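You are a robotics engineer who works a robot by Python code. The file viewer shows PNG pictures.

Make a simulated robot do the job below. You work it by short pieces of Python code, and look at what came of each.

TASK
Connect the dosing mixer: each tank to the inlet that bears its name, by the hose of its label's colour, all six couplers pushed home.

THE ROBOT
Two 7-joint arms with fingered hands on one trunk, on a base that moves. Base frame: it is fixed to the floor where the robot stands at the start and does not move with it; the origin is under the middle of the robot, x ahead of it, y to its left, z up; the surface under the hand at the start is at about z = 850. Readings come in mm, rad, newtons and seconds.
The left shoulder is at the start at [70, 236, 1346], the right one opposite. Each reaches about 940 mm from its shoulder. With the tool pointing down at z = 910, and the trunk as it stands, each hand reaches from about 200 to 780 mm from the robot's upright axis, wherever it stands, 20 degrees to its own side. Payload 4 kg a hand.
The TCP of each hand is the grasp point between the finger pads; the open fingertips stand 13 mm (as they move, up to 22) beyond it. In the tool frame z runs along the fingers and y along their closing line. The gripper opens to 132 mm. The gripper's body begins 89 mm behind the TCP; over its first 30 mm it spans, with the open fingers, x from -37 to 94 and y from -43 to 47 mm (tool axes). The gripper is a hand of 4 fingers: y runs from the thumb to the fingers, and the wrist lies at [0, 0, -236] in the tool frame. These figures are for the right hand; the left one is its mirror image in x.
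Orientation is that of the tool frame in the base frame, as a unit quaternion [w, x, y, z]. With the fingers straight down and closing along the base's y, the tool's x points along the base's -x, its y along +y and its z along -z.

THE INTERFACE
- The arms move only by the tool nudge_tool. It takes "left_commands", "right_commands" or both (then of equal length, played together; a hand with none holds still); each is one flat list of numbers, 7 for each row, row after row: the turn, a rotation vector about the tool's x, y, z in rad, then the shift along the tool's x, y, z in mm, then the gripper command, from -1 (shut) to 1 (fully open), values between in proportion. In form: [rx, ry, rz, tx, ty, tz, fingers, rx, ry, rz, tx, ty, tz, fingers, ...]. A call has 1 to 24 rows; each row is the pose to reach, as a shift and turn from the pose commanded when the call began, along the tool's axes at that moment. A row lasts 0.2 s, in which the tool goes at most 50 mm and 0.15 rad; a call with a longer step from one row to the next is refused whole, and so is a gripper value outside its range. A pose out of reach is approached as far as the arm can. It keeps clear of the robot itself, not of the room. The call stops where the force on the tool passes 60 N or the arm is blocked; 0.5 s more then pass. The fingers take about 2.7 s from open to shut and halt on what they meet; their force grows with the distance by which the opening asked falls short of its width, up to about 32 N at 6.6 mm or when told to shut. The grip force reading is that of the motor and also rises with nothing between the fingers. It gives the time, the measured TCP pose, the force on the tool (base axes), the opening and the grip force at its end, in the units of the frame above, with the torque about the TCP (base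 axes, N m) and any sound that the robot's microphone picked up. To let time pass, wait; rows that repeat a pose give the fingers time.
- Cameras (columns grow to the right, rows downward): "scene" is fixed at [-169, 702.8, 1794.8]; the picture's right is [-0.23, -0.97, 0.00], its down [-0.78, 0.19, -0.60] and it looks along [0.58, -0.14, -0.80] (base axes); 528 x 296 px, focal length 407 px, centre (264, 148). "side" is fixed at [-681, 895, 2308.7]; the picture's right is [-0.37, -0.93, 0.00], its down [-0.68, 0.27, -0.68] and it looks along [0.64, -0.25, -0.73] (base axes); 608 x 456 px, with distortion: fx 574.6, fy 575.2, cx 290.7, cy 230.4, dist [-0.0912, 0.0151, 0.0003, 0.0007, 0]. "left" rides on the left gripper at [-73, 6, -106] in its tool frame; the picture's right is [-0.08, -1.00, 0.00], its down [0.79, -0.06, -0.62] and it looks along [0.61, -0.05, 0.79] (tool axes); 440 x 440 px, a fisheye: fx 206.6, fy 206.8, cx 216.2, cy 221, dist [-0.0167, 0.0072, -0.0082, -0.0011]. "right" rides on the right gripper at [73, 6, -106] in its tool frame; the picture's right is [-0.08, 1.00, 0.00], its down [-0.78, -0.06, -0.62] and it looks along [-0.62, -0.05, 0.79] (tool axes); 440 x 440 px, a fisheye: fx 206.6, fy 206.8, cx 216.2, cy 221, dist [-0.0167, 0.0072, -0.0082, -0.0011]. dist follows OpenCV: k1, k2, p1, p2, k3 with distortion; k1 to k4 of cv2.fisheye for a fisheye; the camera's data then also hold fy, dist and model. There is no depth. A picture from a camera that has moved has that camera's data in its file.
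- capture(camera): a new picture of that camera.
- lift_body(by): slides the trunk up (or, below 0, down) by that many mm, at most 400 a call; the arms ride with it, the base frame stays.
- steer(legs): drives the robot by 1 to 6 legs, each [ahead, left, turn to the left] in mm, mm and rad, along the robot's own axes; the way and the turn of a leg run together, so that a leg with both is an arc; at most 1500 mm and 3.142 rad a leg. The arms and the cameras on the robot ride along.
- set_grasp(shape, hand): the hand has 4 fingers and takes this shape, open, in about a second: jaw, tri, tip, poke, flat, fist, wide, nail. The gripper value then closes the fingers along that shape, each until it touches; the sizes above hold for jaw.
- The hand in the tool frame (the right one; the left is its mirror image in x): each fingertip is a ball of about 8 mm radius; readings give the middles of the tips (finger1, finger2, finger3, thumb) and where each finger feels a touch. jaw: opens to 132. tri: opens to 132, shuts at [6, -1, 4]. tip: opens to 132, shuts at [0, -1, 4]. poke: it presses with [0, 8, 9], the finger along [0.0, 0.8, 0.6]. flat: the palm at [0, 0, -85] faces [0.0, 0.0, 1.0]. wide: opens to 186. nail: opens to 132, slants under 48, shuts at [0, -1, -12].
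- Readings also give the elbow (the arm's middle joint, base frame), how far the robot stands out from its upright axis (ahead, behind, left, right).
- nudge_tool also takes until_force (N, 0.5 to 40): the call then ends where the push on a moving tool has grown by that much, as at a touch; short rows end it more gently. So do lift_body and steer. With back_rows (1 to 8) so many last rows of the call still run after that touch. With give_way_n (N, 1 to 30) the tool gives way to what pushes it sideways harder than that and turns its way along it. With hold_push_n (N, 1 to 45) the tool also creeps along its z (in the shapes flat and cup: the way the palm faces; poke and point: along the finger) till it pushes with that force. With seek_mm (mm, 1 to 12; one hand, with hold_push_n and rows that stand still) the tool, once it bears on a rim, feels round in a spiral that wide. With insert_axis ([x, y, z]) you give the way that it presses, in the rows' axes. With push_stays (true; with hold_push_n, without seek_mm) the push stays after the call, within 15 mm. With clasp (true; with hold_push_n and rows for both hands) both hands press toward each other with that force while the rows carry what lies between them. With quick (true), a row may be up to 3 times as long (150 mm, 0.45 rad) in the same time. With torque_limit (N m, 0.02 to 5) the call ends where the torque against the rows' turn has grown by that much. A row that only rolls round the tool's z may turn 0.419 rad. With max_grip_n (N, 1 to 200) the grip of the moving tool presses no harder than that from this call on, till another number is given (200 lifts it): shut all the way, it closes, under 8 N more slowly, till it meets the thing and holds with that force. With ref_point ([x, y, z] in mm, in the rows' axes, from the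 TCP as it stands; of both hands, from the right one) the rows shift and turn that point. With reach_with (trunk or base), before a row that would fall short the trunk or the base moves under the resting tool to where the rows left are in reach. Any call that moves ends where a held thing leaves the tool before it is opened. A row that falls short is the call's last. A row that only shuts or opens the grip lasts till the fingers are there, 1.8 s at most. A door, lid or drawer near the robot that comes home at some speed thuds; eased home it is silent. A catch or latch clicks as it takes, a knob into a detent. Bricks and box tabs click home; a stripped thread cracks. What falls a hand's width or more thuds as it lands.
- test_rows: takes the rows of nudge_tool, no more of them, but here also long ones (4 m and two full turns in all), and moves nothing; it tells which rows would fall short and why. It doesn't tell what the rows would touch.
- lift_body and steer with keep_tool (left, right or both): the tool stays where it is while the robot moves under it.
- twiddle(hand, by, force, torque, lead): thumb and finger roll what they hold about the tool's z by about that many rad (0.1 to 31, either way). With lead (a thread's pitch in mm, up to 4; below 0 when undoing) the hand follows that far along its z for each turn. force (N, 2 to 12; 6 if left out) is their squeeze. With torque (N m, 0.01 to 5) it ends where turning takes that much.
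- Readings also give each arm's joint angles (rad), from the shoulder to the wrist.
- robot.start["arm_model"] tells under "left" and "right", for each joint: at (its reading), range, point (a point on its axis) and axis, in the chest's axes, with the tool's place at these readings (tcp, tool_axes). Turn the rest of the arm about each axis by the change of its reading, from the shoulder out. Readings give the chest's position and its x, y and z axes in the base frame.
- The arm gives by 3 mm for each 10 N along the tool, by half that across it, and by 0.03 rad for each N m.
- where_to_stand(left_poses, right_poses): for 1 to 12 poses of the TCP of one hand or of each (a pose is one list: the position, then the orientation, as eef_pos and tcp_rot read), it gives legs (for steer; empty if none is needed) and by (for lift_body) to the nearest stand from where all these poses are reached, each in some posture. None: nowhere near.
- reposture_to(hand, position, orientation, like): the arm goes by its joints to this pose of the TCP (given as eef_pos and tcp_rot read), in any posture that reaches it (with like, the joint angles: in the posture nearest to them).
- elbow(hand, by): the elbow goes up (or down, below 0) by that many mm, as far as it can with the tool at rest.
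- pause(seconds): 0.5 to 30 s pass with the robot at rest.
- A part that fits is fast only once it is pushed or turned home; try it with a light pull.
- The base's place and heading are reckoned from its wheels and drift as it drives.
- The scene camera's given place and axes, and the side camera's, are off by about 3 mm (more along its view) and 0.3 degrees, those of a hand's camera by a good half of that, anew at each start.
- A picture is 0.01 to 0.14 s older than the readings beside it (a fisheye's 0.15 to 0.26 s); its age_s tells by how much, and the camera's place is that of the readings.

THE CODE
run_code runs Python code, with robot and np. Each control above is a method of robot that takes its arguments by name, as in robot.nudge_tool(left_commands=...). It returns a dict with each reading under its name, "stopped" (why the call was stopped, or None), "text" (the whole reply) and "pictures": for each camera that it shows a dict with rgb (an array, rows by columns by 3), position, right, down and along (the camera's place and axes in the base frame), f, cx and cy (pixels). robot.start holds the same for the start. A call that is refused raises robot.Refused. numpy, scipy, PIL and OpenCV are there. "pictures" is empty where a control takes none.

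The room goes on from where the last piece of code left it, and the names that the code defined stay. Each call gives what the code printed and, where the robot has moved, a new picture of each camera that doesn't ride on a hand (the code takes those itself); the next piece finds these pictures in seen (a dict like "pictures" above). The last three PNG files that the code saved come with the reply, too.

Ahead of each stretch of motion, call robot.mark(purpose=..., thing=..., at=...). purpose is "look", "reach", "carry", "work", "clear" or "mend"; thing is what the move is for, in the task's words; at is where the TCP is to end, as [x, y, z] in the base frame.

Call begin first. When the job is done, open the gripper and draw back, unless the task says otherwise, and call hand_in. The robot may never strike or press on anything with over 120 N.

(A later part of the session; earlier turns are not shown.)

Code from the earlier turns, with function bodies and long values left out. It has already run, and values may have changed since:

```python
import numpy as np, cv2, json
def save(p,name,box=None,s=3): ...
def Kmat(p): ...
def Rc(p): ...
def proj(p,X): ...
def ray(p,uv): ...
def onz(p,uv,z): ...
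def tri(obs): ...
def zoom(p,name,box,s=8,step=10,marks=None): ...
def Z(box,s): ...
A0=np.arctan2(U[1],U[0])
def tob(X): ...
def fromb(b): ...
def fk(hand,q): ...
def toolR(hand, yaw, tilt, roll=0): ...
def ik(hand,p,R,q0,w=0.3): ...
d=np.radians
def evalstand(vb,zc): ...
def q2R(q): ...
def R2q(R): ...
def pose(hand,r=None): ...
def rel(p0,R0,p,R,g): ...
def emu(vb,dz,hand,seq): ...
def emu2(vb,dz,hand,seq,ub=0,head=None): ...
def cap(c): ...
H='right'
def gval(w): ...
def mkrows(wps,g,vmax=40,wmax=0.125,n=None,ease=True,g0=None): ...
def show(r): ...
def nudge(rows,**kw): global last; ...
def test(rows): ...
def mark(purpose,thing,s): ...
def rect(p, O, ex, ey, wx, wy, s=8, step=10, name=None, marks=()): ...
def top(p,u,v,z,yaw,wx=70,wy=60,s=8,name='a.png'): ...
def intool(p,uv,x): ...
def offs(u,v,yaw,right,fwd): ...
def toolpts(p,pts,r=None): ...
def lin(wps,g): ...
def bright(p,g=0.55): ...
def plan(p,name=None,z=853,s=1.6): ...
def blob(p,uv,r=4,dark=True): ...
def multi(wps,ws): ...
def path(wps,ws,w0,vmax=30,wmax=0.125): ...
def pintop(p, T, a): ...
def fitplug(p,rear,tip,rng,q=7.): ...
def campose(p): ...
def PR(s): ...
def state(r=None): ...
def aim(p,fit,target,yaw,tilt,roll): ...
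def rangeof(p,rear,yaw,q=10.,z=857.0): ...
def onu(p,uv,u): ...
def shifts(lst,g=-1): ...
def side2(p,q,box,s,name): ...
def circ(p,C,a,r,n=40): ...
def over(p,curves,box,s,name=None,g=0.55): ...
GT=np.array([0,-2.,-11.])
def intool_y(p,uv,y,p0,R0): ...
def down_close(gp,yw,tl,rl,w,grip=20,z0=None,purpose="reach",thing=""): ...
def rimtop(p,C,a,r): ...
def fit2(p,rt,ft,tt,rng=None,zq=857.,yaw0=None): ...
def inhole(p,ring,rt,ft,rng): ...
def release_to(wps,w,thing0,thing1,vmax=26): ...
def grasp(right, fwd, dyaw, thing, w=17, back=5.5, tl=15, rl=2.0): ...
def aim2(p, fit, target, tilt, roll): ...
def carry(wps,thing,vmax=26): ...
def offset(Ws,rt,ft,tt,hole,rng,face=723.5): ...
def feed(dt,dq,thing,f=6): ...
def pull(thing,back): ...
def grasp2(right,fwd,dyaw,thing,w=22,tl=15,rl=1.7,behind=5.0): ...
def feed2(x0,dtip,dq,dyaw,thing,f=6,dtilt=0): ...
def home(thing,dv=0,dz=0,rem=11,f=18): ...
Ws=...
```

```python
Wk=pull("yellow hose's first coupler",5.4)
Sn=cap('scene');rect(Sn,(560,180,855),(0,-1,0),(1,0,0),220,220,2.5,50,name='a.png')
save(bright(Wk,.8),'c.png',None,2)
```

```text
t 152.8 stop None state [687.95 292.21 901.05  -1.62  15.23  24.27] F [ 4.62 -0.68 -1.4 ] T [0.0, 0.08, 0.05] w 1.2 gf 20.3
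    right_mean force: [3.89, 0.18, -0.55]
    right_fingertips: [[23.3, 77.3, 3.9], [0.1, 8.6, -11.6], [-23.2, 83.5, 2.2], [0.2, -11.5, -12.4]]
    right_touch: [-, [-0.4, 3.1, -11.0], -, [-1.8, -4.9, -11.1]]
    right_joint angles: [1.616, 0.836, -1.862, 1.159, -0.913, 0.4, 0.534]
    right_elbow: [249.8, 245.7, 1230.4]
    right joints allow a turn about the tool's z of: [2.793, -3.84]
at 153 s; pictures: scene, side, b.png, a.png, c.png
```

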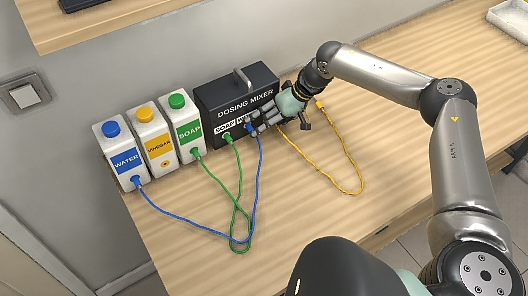

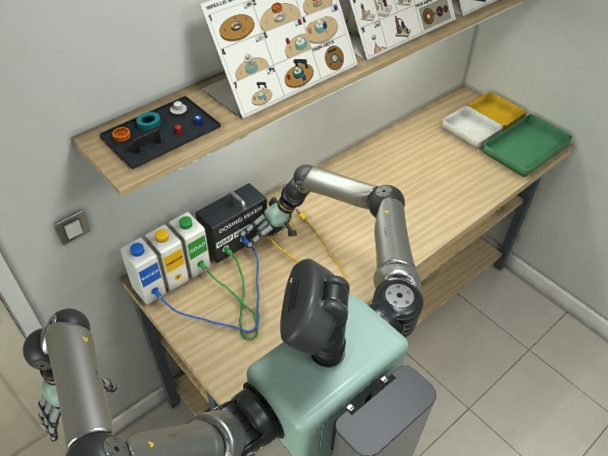

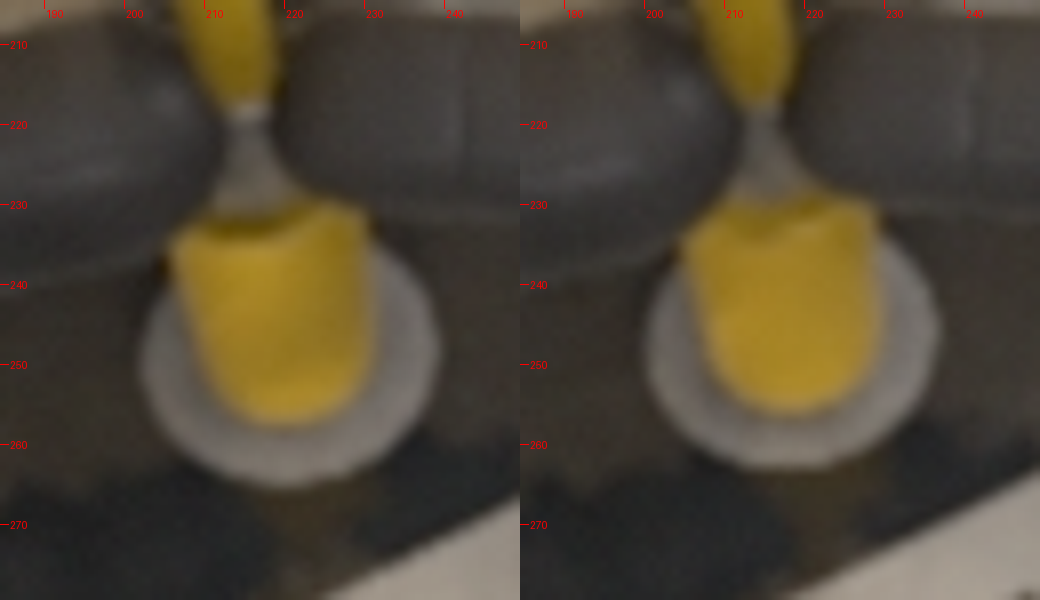

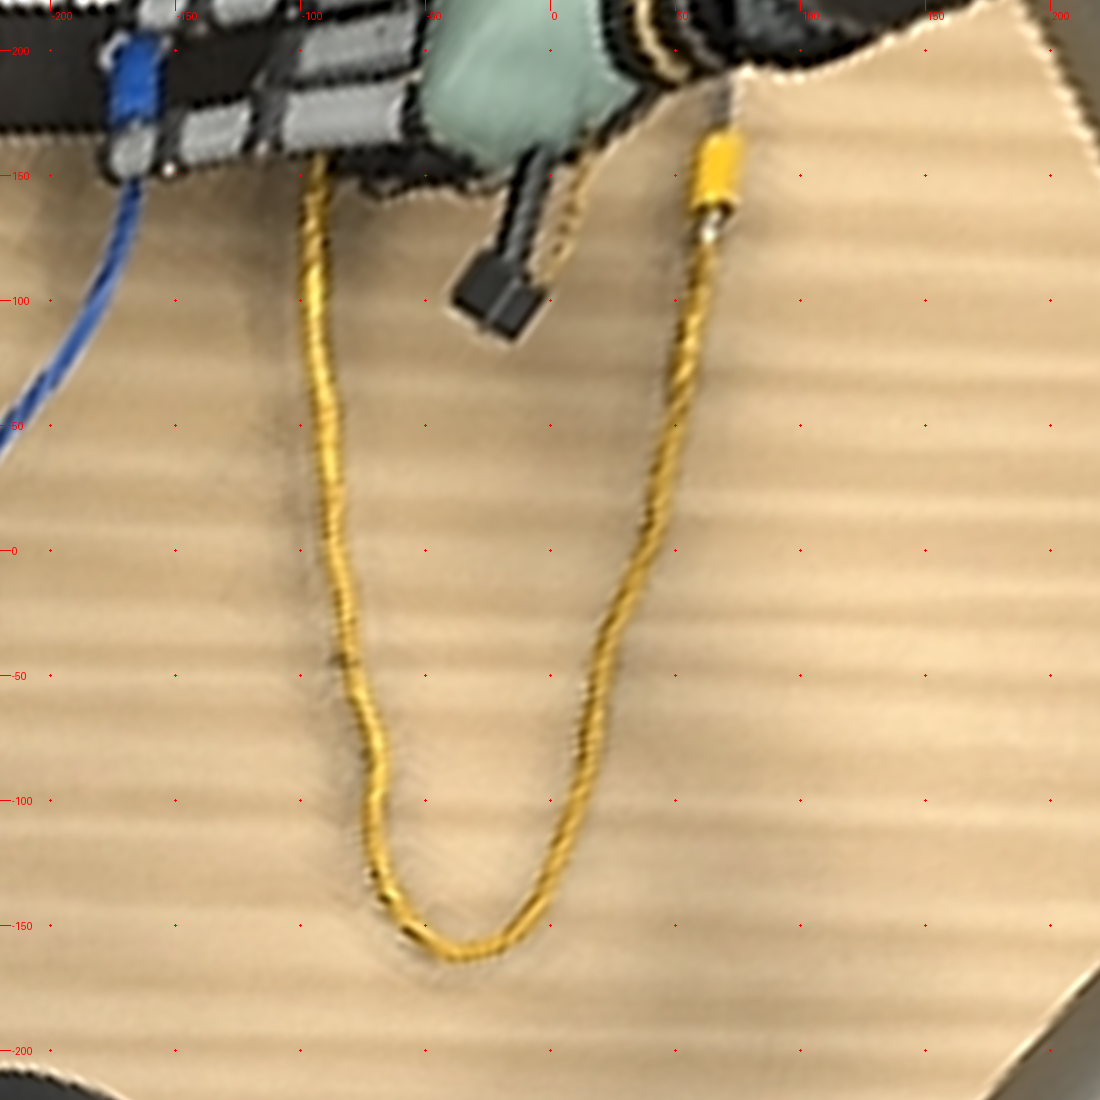

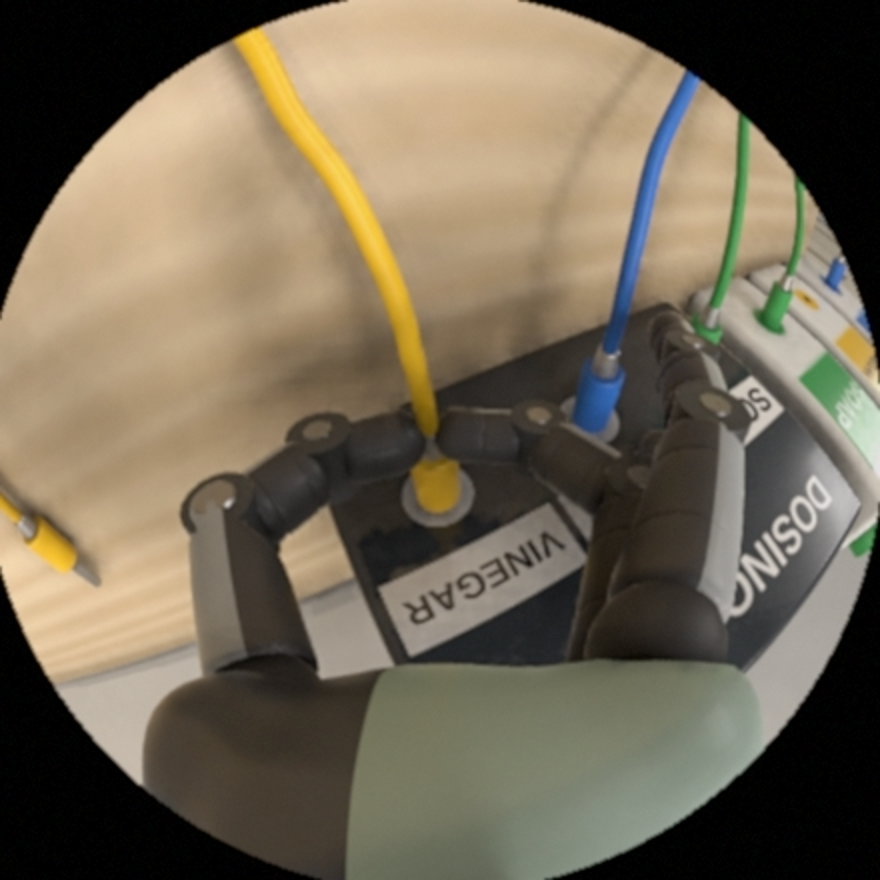

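```python
hov=(685,116,884,-7,15,1.7)
Wh=release_to([(676,283,924,-2,15,21),(672,180,932,-5,15,8),(683,122,908,-7,15,2.5),hov],22,"yellow hose's first coupler","yellow hose's second coupler")
```

```text
t 154.5 stop None state [687.66 292.43 901.17  -1.57  14.99  24.18] F [ 0.38  0.19 -0.1 ] T [0.02, 0.0, 0.01] w 22.9 gf 0.1
    right_mean force: [0.82, 0.05, 0.03]
    right_fingertips: [[22.9, 102.8, -13.6], [-0.1, 20.3, -9.8], [-23.3, 99.2, -9.2], [-0.2, -21.0, -13.2]]
    right_joint angles: [1.616, 0.833, -1.862, 1.154, -0.915, 0.403, 0.532]
    right_elbow: [255.8, 246.3, 1230.4]
    right joints allow a turn about the tool's z of: [2.793, -3.84]
11
every row is in reach
right fingertips at the last pose, as now bent (base frame): [[568.0, 422.0, 882.0], [606.0, 344.0, 882.0], [613.0, 426.0, 890.0], [613.0, 304.0, 884.0]]
t 157.2 stop None state [681.73 115.06 881.86  -6.91  14.76   2.12] F [ 0.09 -0.03  0.4 ] T [0.01, 0.04, 0.0] w 22.8 gf 0.0
    right_fingertips: [[22.9, 102.8, -13.6], [-0.1, 20.3, -9.8], [-23.0, 99.9, -9.4], [-0.2, -21.0, -13.2]]
    right_joint angles: [1.669, 0.799, -2.056, 0.887, -1.014, 0.276, 0.321]
    right_elbow: [259.1, 253.9, 1240.8]
    right joints allow a turn about the tool's z of: [3.142, -3.491]
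camera-based G: right -0.9 fwd 1.0 dz -2.3
at 157 s; pictures: scene, side, a.png, b.png
```

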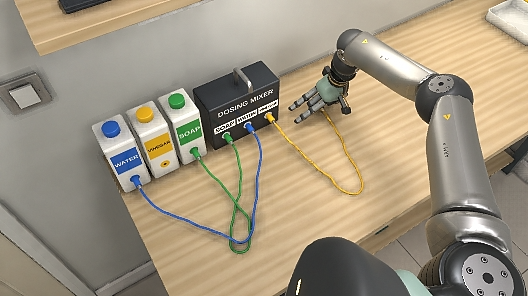

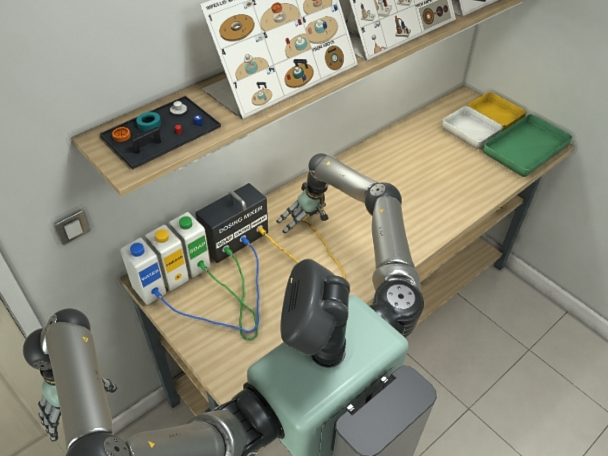

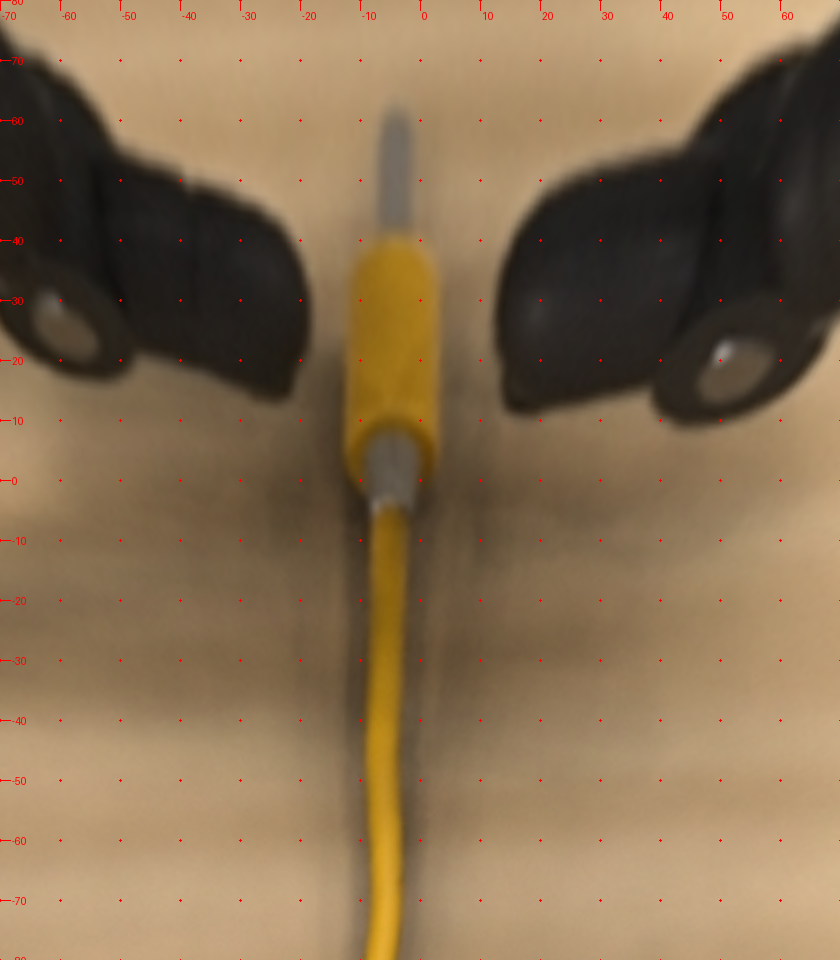

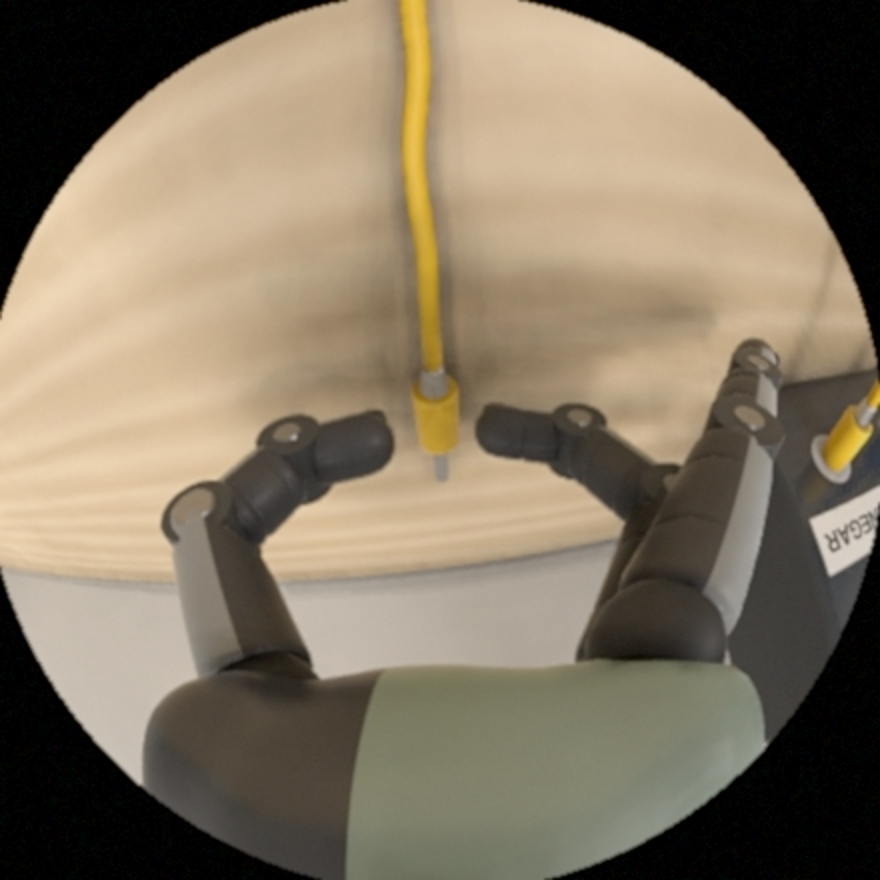

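```python
p0,R0=campose(Ws)
hubs=[intool(Ws,(158.5,216),10),intool(Ws,(106,248),11)];print(hubs)
for rl in (18,21,24):
    Rn=toolR(H,A0,d(15),d(rl))
    print(rl,[np.round(tob(Rn@(np.array(x,float)-GT))) for x in ([0,hubs[0][1],hubs[0][2]],[0,hubs[1][1],hubs[1][2]],[23.5,86,1],[23.5,77,4],[-23.5,86,1],[-23.5,77,4])])
Wg=grasp2(-3.9,3.0,0.8,"yellow hose's second coupler",rl=2.0)
```

```text
[array([ 10.  , -30.62, -17.84]), array([ 11.  , -53.27, -42.81])]
18 [array([ -2., -29.,  -3.]), array([ -8., -58.,  13.]), array([-20.,  89.,  10.]), array([-19.,  81.,   5.]), array([26., 85., 22.]), array([27., 78., 16.])]
21 [array([ -2., -29.,  -4.]), array([ -8., -59.,  10.]), array([-20.,  88.,  15.]), array([-19.,  81.,   9.]), array([26., 84., 26.]), array([27., 77., 20.])]
24 [array([ -2., -29.,  -6.]), array([ -8., -59.,   7.]), array([-20.,  88.,  20.]), array([-19.,  81.,  13.]), array([26., 83., 31.]), array([27., 76., 24.])]
t 159.7 stop stopped in row 9 (right hand): the force on the tool changed by as much as was asked; the commanded pose now lies on the row's line, as far along as the tool got state [679.65 119.22 858.84  -6.35  15.33   1.87] F [-0.67  0.85  1.6 ] T [0.03, 0.03, -0.02] w 21.5 gf 0.1
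    right_fingertips: [[23.5, 102.2, -11.0], [0.0, 19.6, -10.6], [-23.0, 99.9, -9.4], [-0.1, -19.6, -12.9]]
    right_touch: [[25.1, 102.2, -4.8], -, -, [6.6, -14.2, -3.6]]
    right_joint angles: [1.625, 0.81, -2.039, 0.911, -0.969, 0.241, 0.33]
    right_elbow: [255.7, 251.2, 1228.9]
    right joints allow a turn about the tool's z of: [3.142, -3.665]
    stopped in row 9 (right hand): the force on the tool changed by as much as was asked; the commanded pose now lies on the row's line, as far along as the tool got
t 161.0 stop None state [679.8  119.36 858.73  -6.34  15.34   1.99] F [-0.38  1.07  3.2 ] T [0.22, 0.12, 0.02] w 3.6 gf 19.7
    right_mean force: [0.19, -1.14, 4.18]
    right_fingertips: [[23.5, 102.2, -11.0], [-0.3, 7.6, -11.1], [-23.5, 101.8, -10.2], [-0.2, -12.9, -13.0]]
    right_touch: [[25.1, 101.7, -4.9], [-0.4, 2.7, -9.8], -, [0.0, -7.2, -10.2]]
    right_joint angles: [1.621, 0.808, -2.039, 0.908, -0.967, 0.243, 0.33]
    right_elbow: [260.6, 253.0, 1224.3]
    right joints allow a turn about the tool's z of: [3.142, -3.665]
at 161 s; pictures: scene, side, a.png, b.png
```

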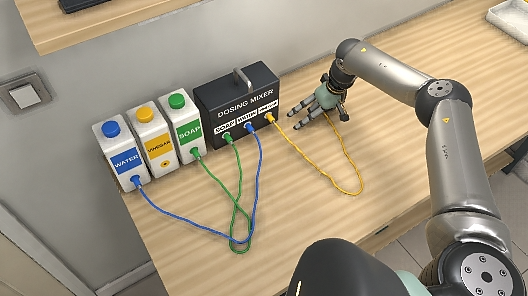

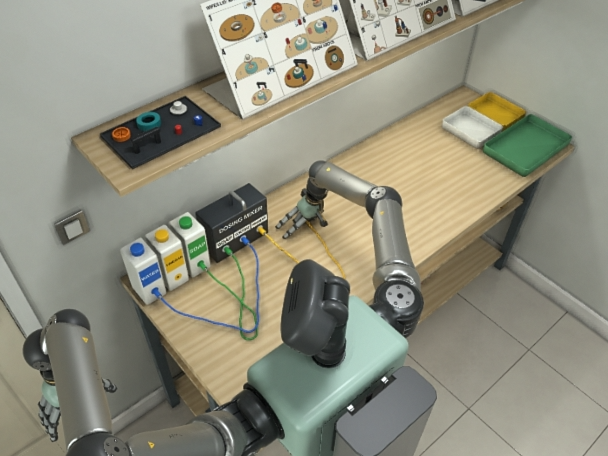

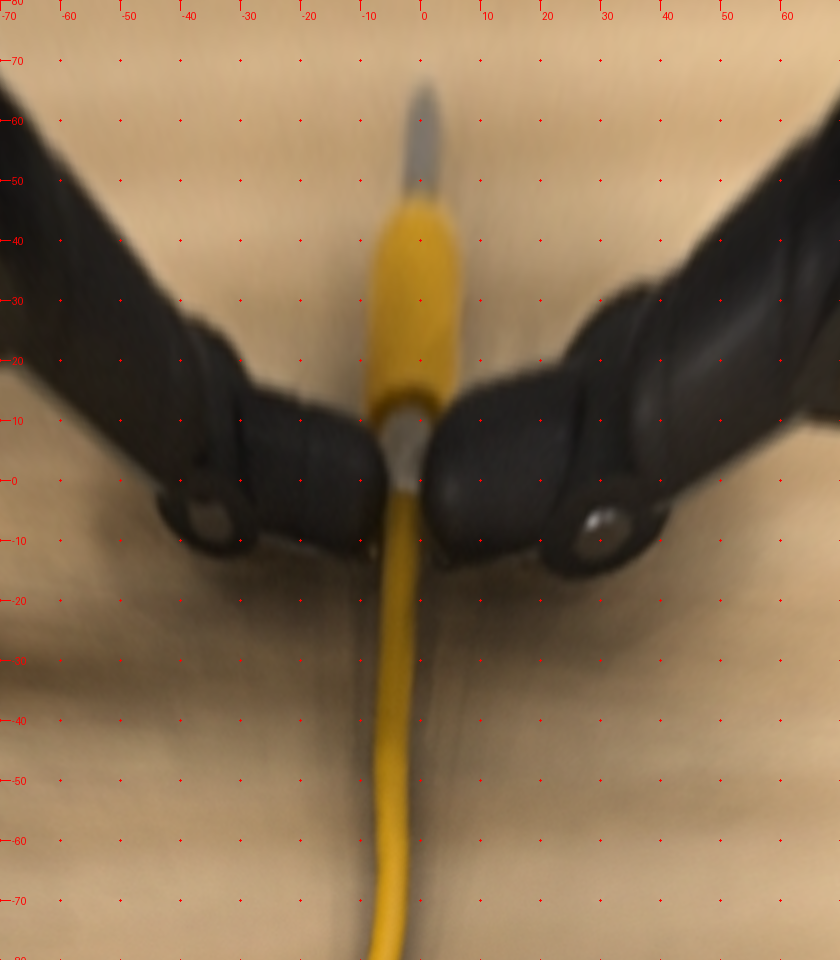

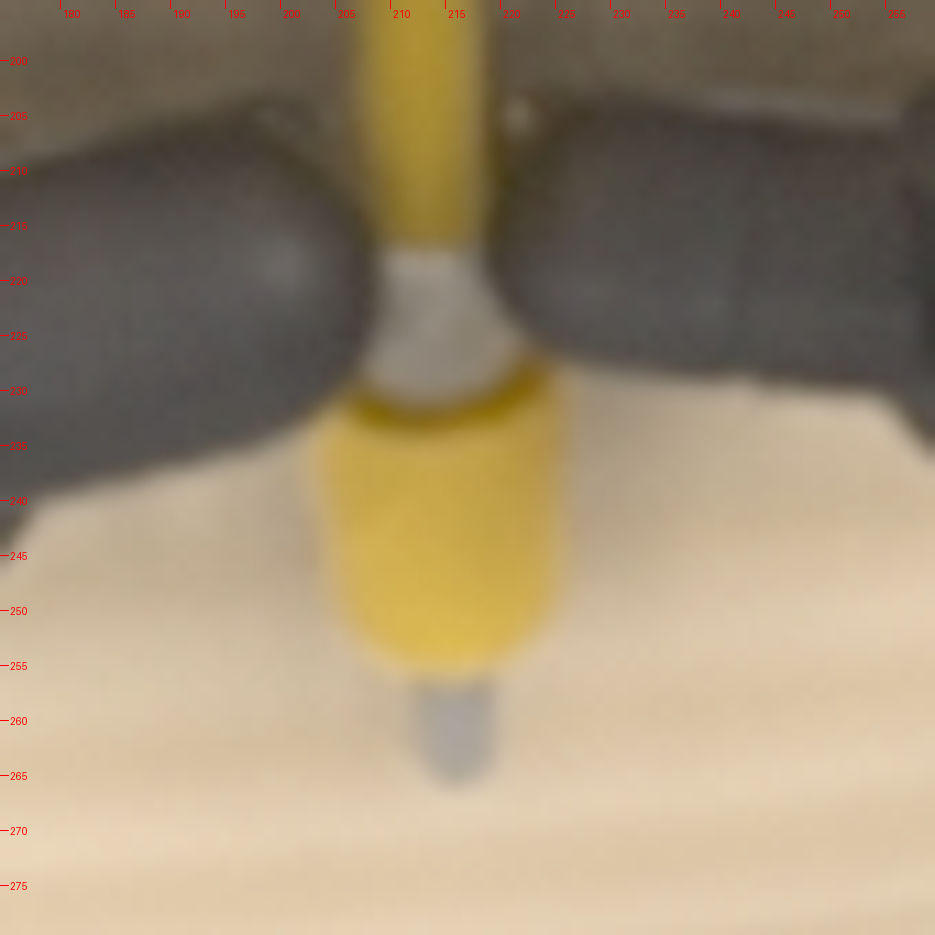

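```python
fg=fit2(Wg,np.array([214,233.9]),np.array([215,256.4]),np.array([216,266.3]));print(fg)
so=aim2(Wg,fg,(707,618,899.5),14.5,24);print(so);s=state()
Ws=carry([(s[0]-4,s[1],884,s[3],15,2.5),(622,165,942,-3,15,6),(592,350,965,4,15,12),(600,560,950,4,15,20),(628,614,910,2,14.5,24),so],"yellow hose's second coupler to the VINEGAR tank",vmax=36)
```

```text
{'Q': array([677.53, 121.88, 857.22]), 'tip': array([740.19, 111.57, 856.52]), 'yaw': -9.35, 'pitch': -0.63, 'rng': 118.23683125800872, 'res': array([-0.1, -0. ,  0.3,  0.1, -0.2, -0.1, -0. ]), 'px': array([212.97, 217.3 ])}
coupler pitch there -2.4
(645.7699373177365, 617.6144936251906, 901.8062497806516, 2.262026909163548, 14.5, 24.0)
21
every row is in reach
right fingertips at the last pose, as now bent (base frame): [[364.0, 872.0, 936.0], [416.0, 797.0, 902.0], [408.0, 884.0, 945.0], [422.0, 779.0, 896.0]]
t 166.4 stop None state [647.02 618.19 899.33   2.17  14.38  23.9 ] F [ 0.03 -0.85  0.1 ] T [-0.02, -0.01, 0.0] w 0.4 gf 8.8
    right_fingertips: [[22.9, 85.0, 1.6], [-0.1, 6.6, -10.1], [-22.7, 78.1, 3.5], [-0.5, -12.9, -12.6]]
    right_touch: [-, [-1.0, 2.3, -9.1], -, [0.4, -5.4, -10.2]]
    right_joint angles: [1.59, 0.394, -1.784, 1.407, -0.885, 0.056, 1.056]
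    right_elbow: [288.3, 392.9, 1224.1]
    right joints allow a turn about the tool's z of: [2.269, -4.538]
at 166 s; pictures: scene, side, b.png, a.png
```

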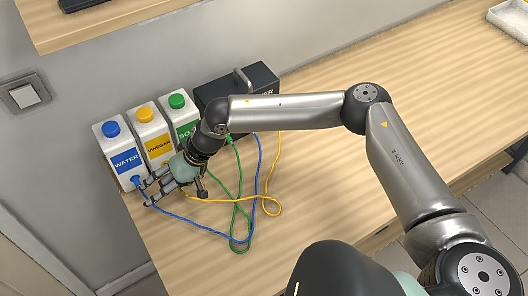

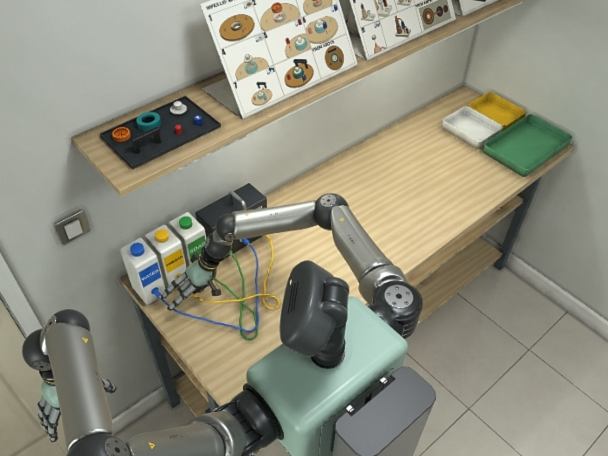

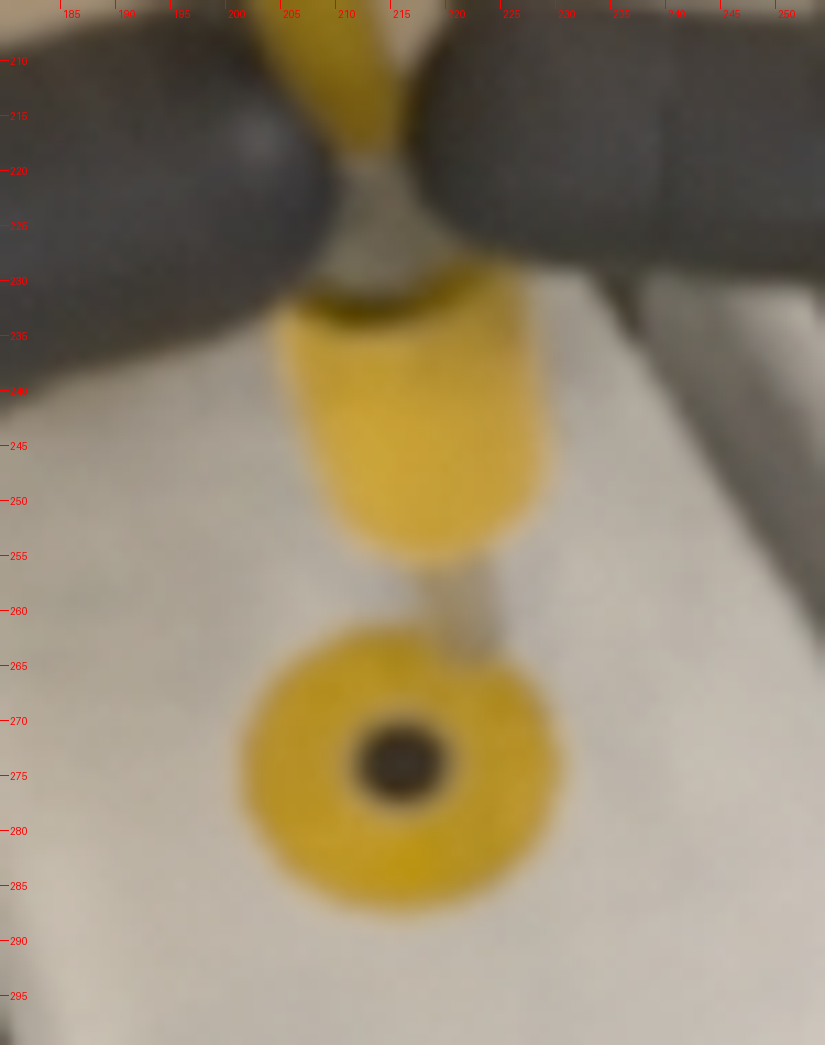

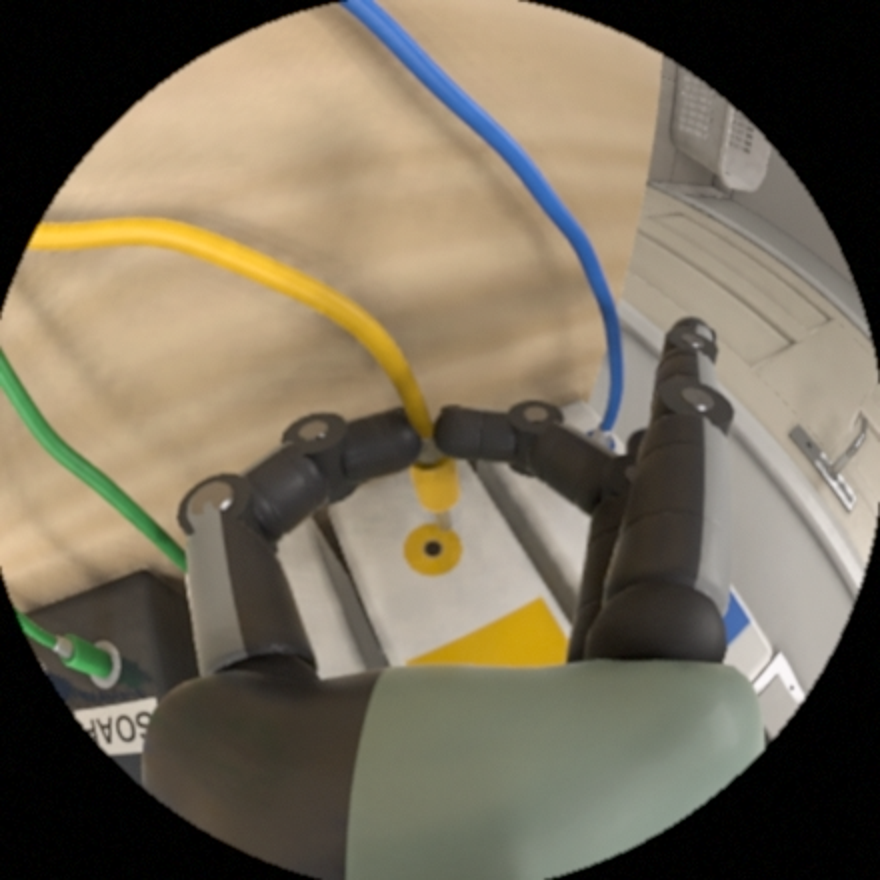

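```python
print(state())
dt,dq=offset(Ws,(214.3,234.5),(219,256.0),(222.6,265.3),(216.1,273.9),119.5)
print(dt,dq)
```

```text
[647.02 618.19 899.33   2.17  14.38  23.9 ]
{'Q': array([645.31, 618.02, 897.14]), 'tip': array([708.47, 624.46, 896.26]), 'yaw': 5.82, 'pitch': -0.8, 'rng': 119.5, 'res': array([-0.2, -0. ,  0.7,  0.1, -0.5, -0. ]), 'px': array([209.98, 218.59])}
port [723.5 618.3 897.5] port-tip [15.03 -6.16  1.23] port-Q [78.19  0.28  0.35]
[15.03 -6.16  1.23] [78.19  0.28  0.35]
at 166 s; pictures: a.png
```

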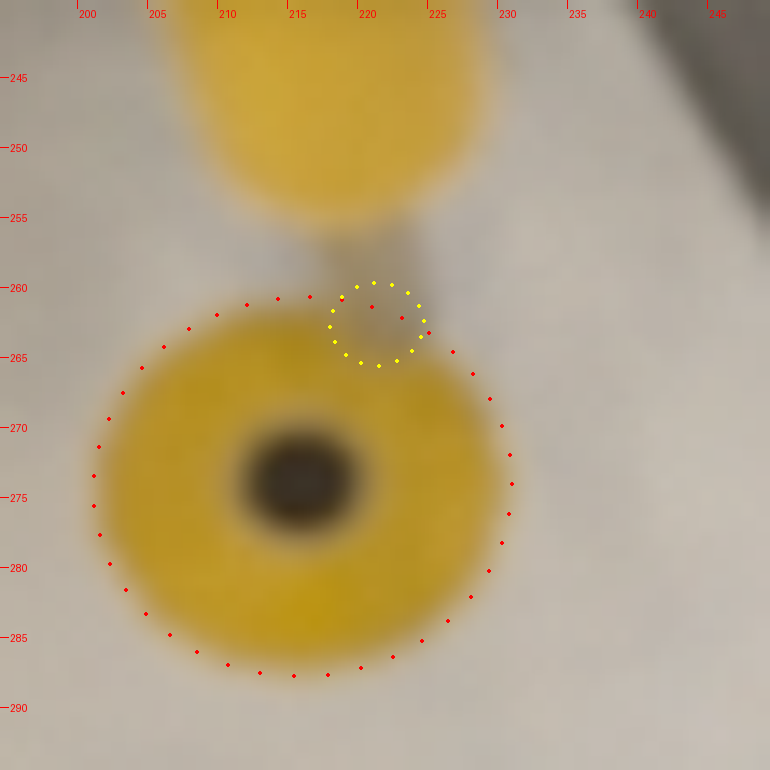

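```python
TH="yellow hose's second coupler into the VINEGAR tank"
Wi=feed2(15.0,(-2.4,1.8),(-0.2,1.0),-3.7,TH,f=7)
print(state())
```

```text
t 169.3 stop stopped in row 12 (right hand): the force on the tool changed by as much as was asked; the commanded pose now lies on the row's line, as far along as the tool got state [674.89 617.17 900.86  -1.44  14.34  23.66] F [-0.29  0.41  0.2 ] T [0.01, -0.02, 0.01] w 0.3 gf 19.7
    right_fingertips: [[22.9, 85.0, 1.6], [0.7, 7.2, -10.6], [-23.0, 77.1, 3.8], [-0.1, -12.3, -12.8]]
    right_touch: [-, [-1.1, 1.8, -10.7], -, [0.0, -5.7, -11.4]]
    right_joint angles: [1.583, 0.342, -1.775, 1.283, -0.897, 0.073, 1.059]
    right_elbow: [283.8, 413.2, 1222.8]
    right joints allow a turn about the tool's z of: [2.269, -4.538]
    stopped in row 12 (right hand): the force on the tool changed by as much as was asked; the commanded pose now lies on the row's line, as far along as the tool got
advanced 27.9, inserted about 12.9
[674.89 617.17 900.86  -1.44  14.34  23.66]
at 169 s; pictures: scene, side, b.png
```

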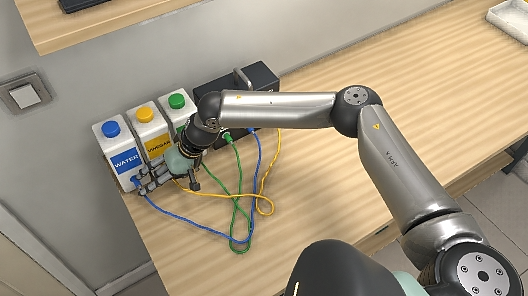

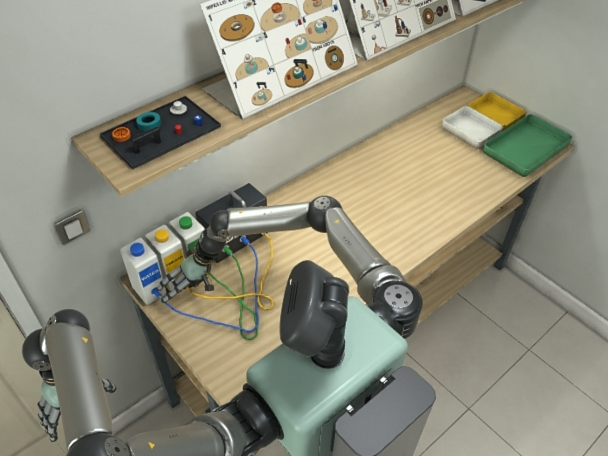

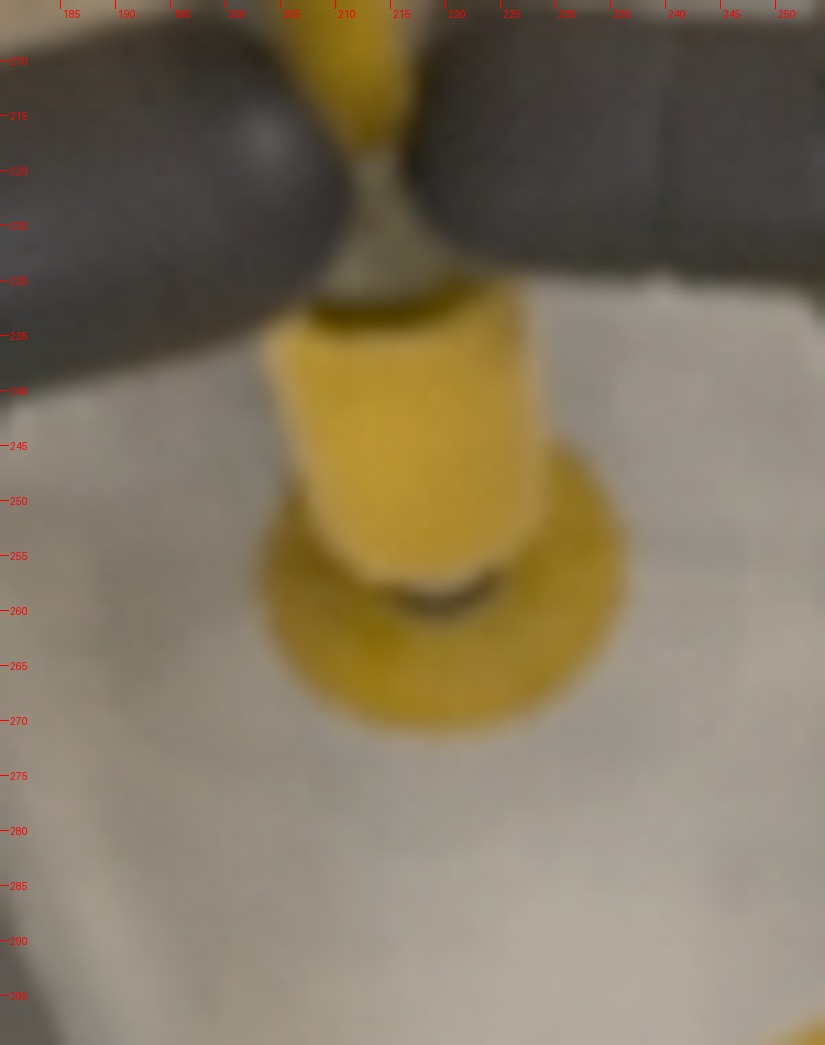

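```python
inhole(Wi,(219.6,256.3),(214.0,235.0),(217.8,257.7),119.5)
```

```text
face 721 port [721.   617.35 901.02] port-Q [45.57  0.95  1.87] gap 9.6 res [ 0.1 -0.5  2.3  0.6]
face 723.5 port [723.5  617.71 899.77] port-Q [47.91  1.44  0.44] gap 11.9 res [ 0.1 -0.1  2.1 -0.3]
at 169 s; pictures: none, as the robot has not moved
```

```python
Wj=home(TH,0.8,0.4,rem=12,f=26)
print(state())
```

```text
t 171.4 stop None state [688.9  618.55 900.47  -1.41  13.99  23.68] F [-21.47  -2.49   1.7 ] T [0.06, -0.12, -0.06] w 1.6 gf 19.7
    right_fingertips: [[22.9, 86.2, 1.0], [0.7, 7.2, -10.6], [-23.0, 77.1, 3.8], [-0.1, -12.3, -12.8]]
    right_touch: [-, [-1.2, 2.2, -11.5], [-30.0, 76.7, 6.2], [-1.6, -5.4, -10.4]]
    right_joint angles: [1.578, 0.295, -1.782, 1.175, -0.901, 0.124, 1.014]
    right_elbow: [286.9, 426.8, 1220.9]
    right joints allow a turn about the tool's z of: [3.316, -4.538]
    heard: snap
[688.9  618.55 900.47  -1.41  13.99  23.68]
at 171 s; pictures: scene, side, b.png
```

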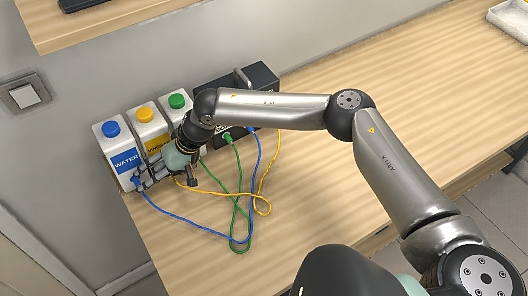

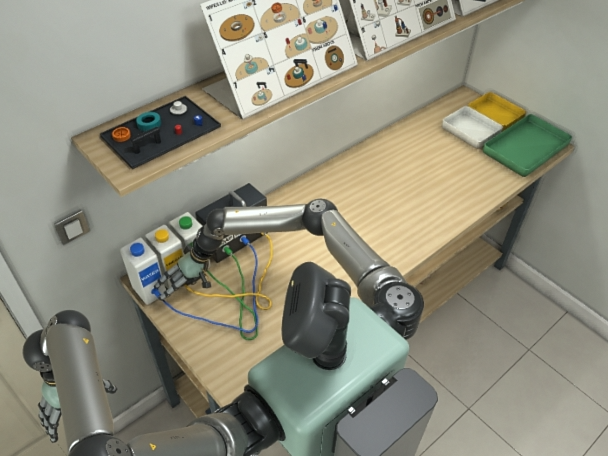

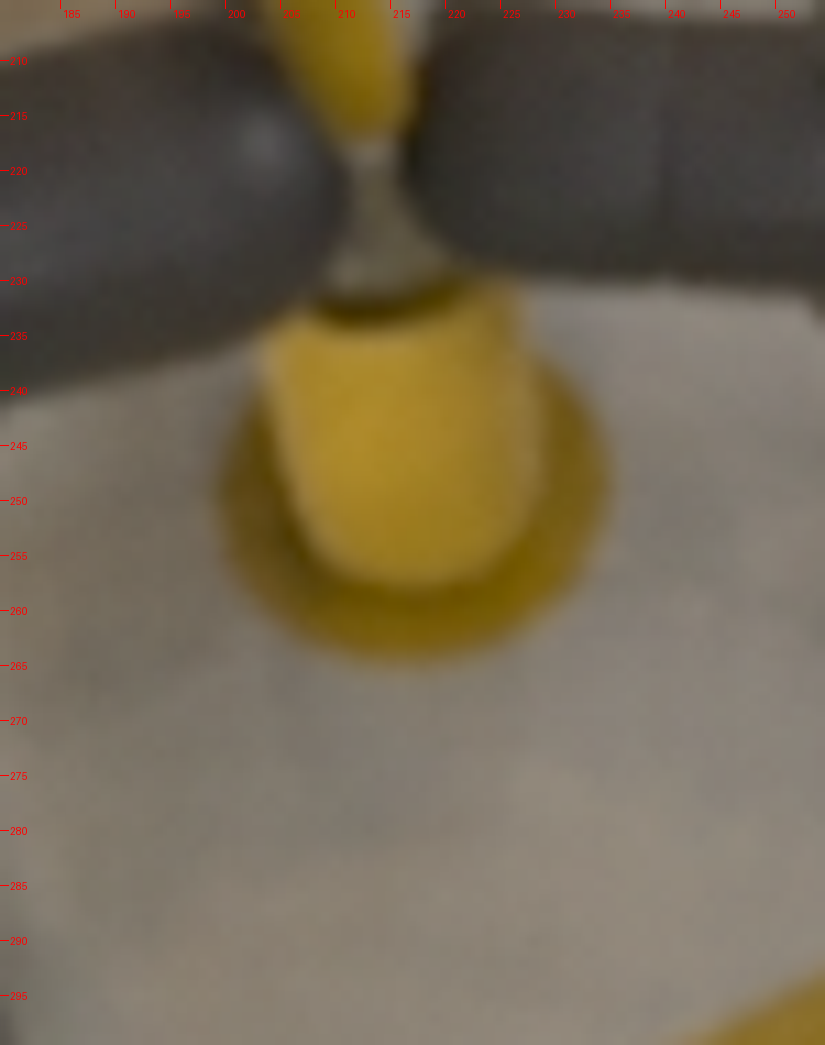

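```python
Wk=pull("yellow hose's coupler in the VINEGAR tank",13.6)
print(state())
```

```text
t 172.5 stop None state [686.9  617.91 899.74  -1.52  14.46  23.76] F [ 3.07 -1.86 -0.2 ] T [0.02, 0.02, 0.04] w 0.3 gf 19.6
    right_mean force: [3.08, -0.63, 0.5]
    right_fingertips: [[22.9, 86.2, 1.0], [0.7, 7.2, -10.6], [-23.0, 77.1, 3.8], [-0.1, -12.3, -12.8]]
    right_touch: [-, [-1.2, 1.9, -9.2], -, [-0.2, -6.7, -11.0]]
    right_joint angles: [1.578, 0.318, -1.772, 1.225, -0.902, 0.093, 1.033]
    right_elbow: [282.8, 419.2, 1220.8]
    right joints allow a turn about the tool's z of: [2.443, -4.538]
[686.9  617.91 899.74  -1.52  14.46  23.76]
at 173 s; pictures: scene, side, b.png, a.png
```

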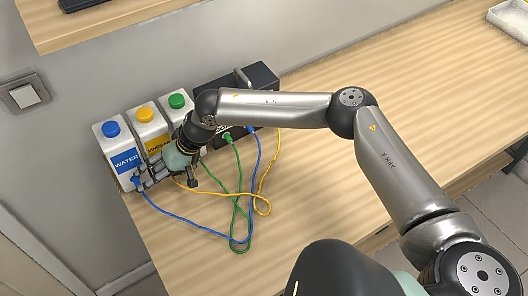

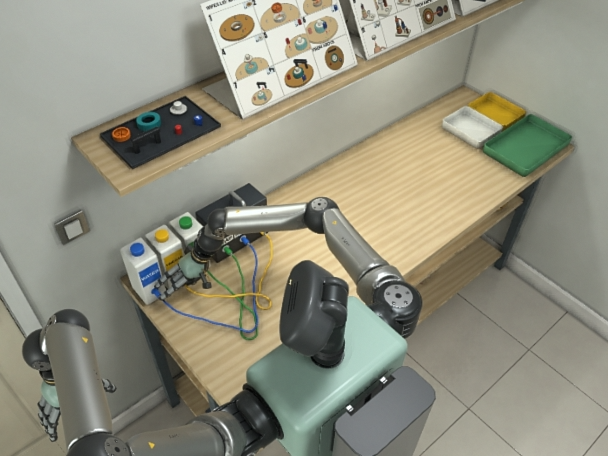

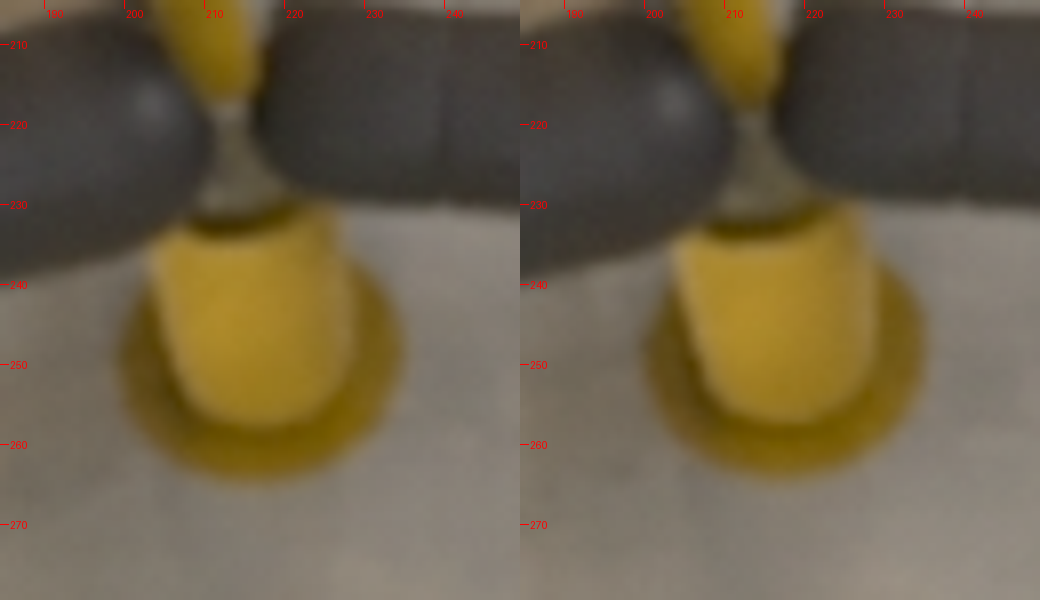

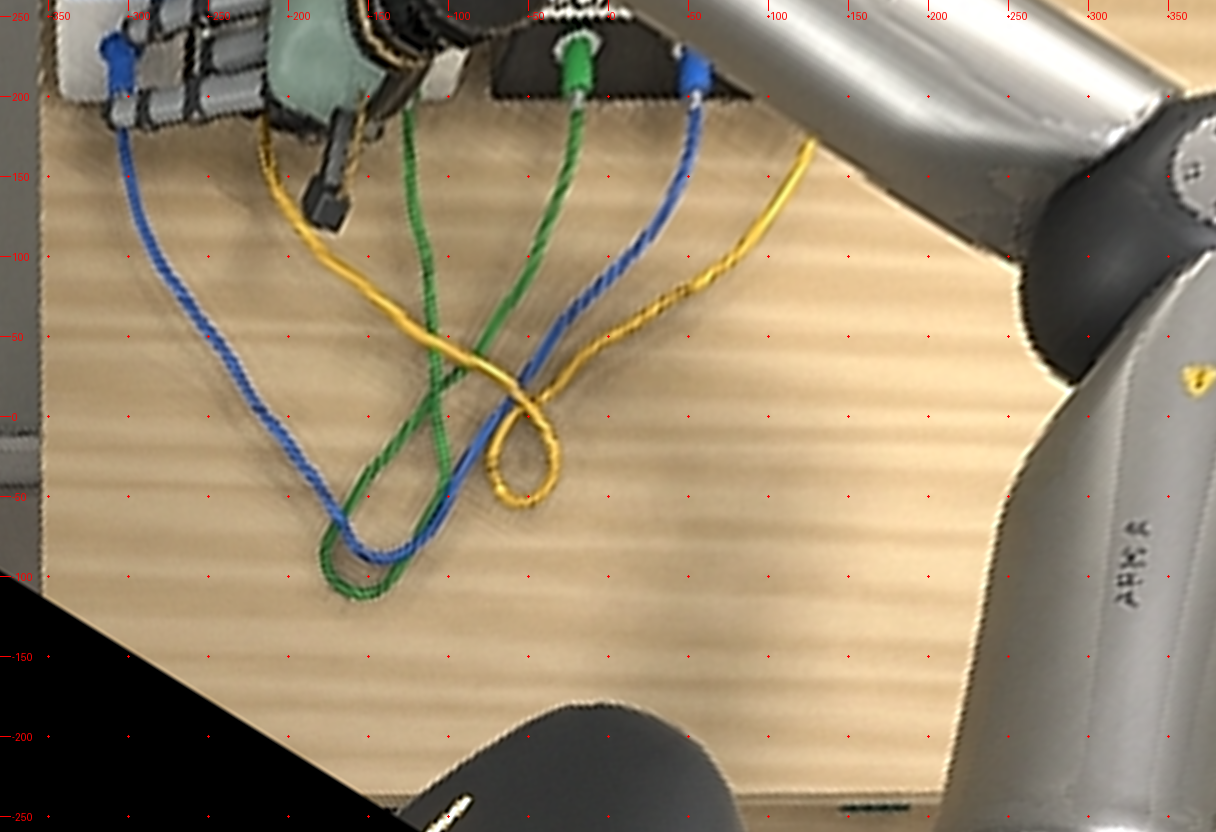

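```python
wps=[(676,609,924,-1,15,22),(630,580,985,0,15,14),(500,470,1030,0,15,0)]
rows=mkrows(wps,gval(20),vmax=30,wmax=0.135);print(len(rows)//7)
print(robot.test_rows(right_commands=rows)['text'])
```

```text
12
every row is in reach
right fingertips at the last pose, as now bent (base frame): [[278.0, 680.0, 1013.0], [321.0, 611.0, 1031.0], [324.0, 686.0, 1022.0], [327.0, 593.0, 1032.0]]
at 173 s; pictures: scene, side
```

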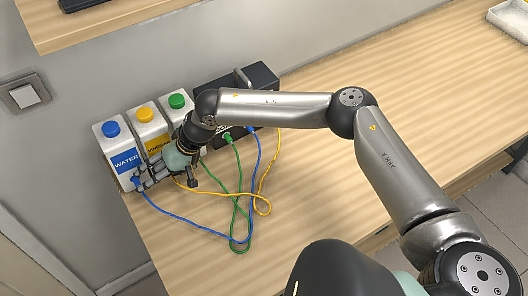

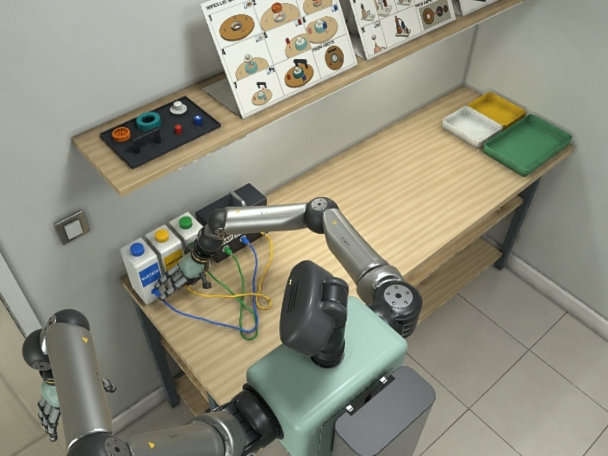

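```python
mark("clear","yellow hose's coupler in the VINEGAR tank",wps[-1])
nudge([0,0,0,0,0,0,gval(20)])
rows=np.array(mkrows(wps,gval(20),vmax=30,wmax=0.135)).reshape(-1,7)
N=len(rows);g0=gval(20)
rows[:,6]=[g0 if i<2 else min(1,g0+(1-g0)*(i-1)/7) for i in range(N)]
nudge([float(x) for x in rows.ravel()])
We=cap('right');save(bright(We,.7),'b.png',None,2)
Se=cap('scene');plan(Se,'a.png')
```

```text
t 173.7 stop None state [684.39 618.22 899.65  -1.54  14.34  23.78] F [ 0.19 -0.38  0.3 ] T [-0.02, -0.02, 0.0] w 20.6 gf 0.0
    right_mean force: [1.53, -0.16, 0.26]
    right_fingertips: [[24.2, 102.0, -11.8], [0.0, 17.9, -10.7], [-22.7, 101.5, -11.9], [0.4, -20.2, -13.4]]
    right_joint angles: [1.578, 0.318, -1.772, 1.227, -0.902, 0.093, 1.035]
    right_elbow: [282.8, 419.2, 1220.8]
    right joints allow a turn about the tool's z of: [2.443, -4.538]
t 176.6 stop None state [ 500.81  469.07 1031.12   -0.08   15.13    0.02] F [ 0.13 -0.25  0.8 ] T [-0.01, -0.02, -0.01] w 97.7 gf 0.0
    right_fingertips: [[23.4, 102.8, -12.4], [0.6, 58.5, 6.7], [-22.7, 101.5, -11.9], [0.0, -61.5, 4.9]]
    right_joint angles: [2.155, 0.618, -1.962, 2.105, -1.265, 0.12, 1.456]
    right_elbow: [238.9, 303.9, 1377.7]
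    right joints allow a turn about the tool's z of: [1.571, -4.538]
at 177 s; pictures: scene, side, b.png, a.png
```

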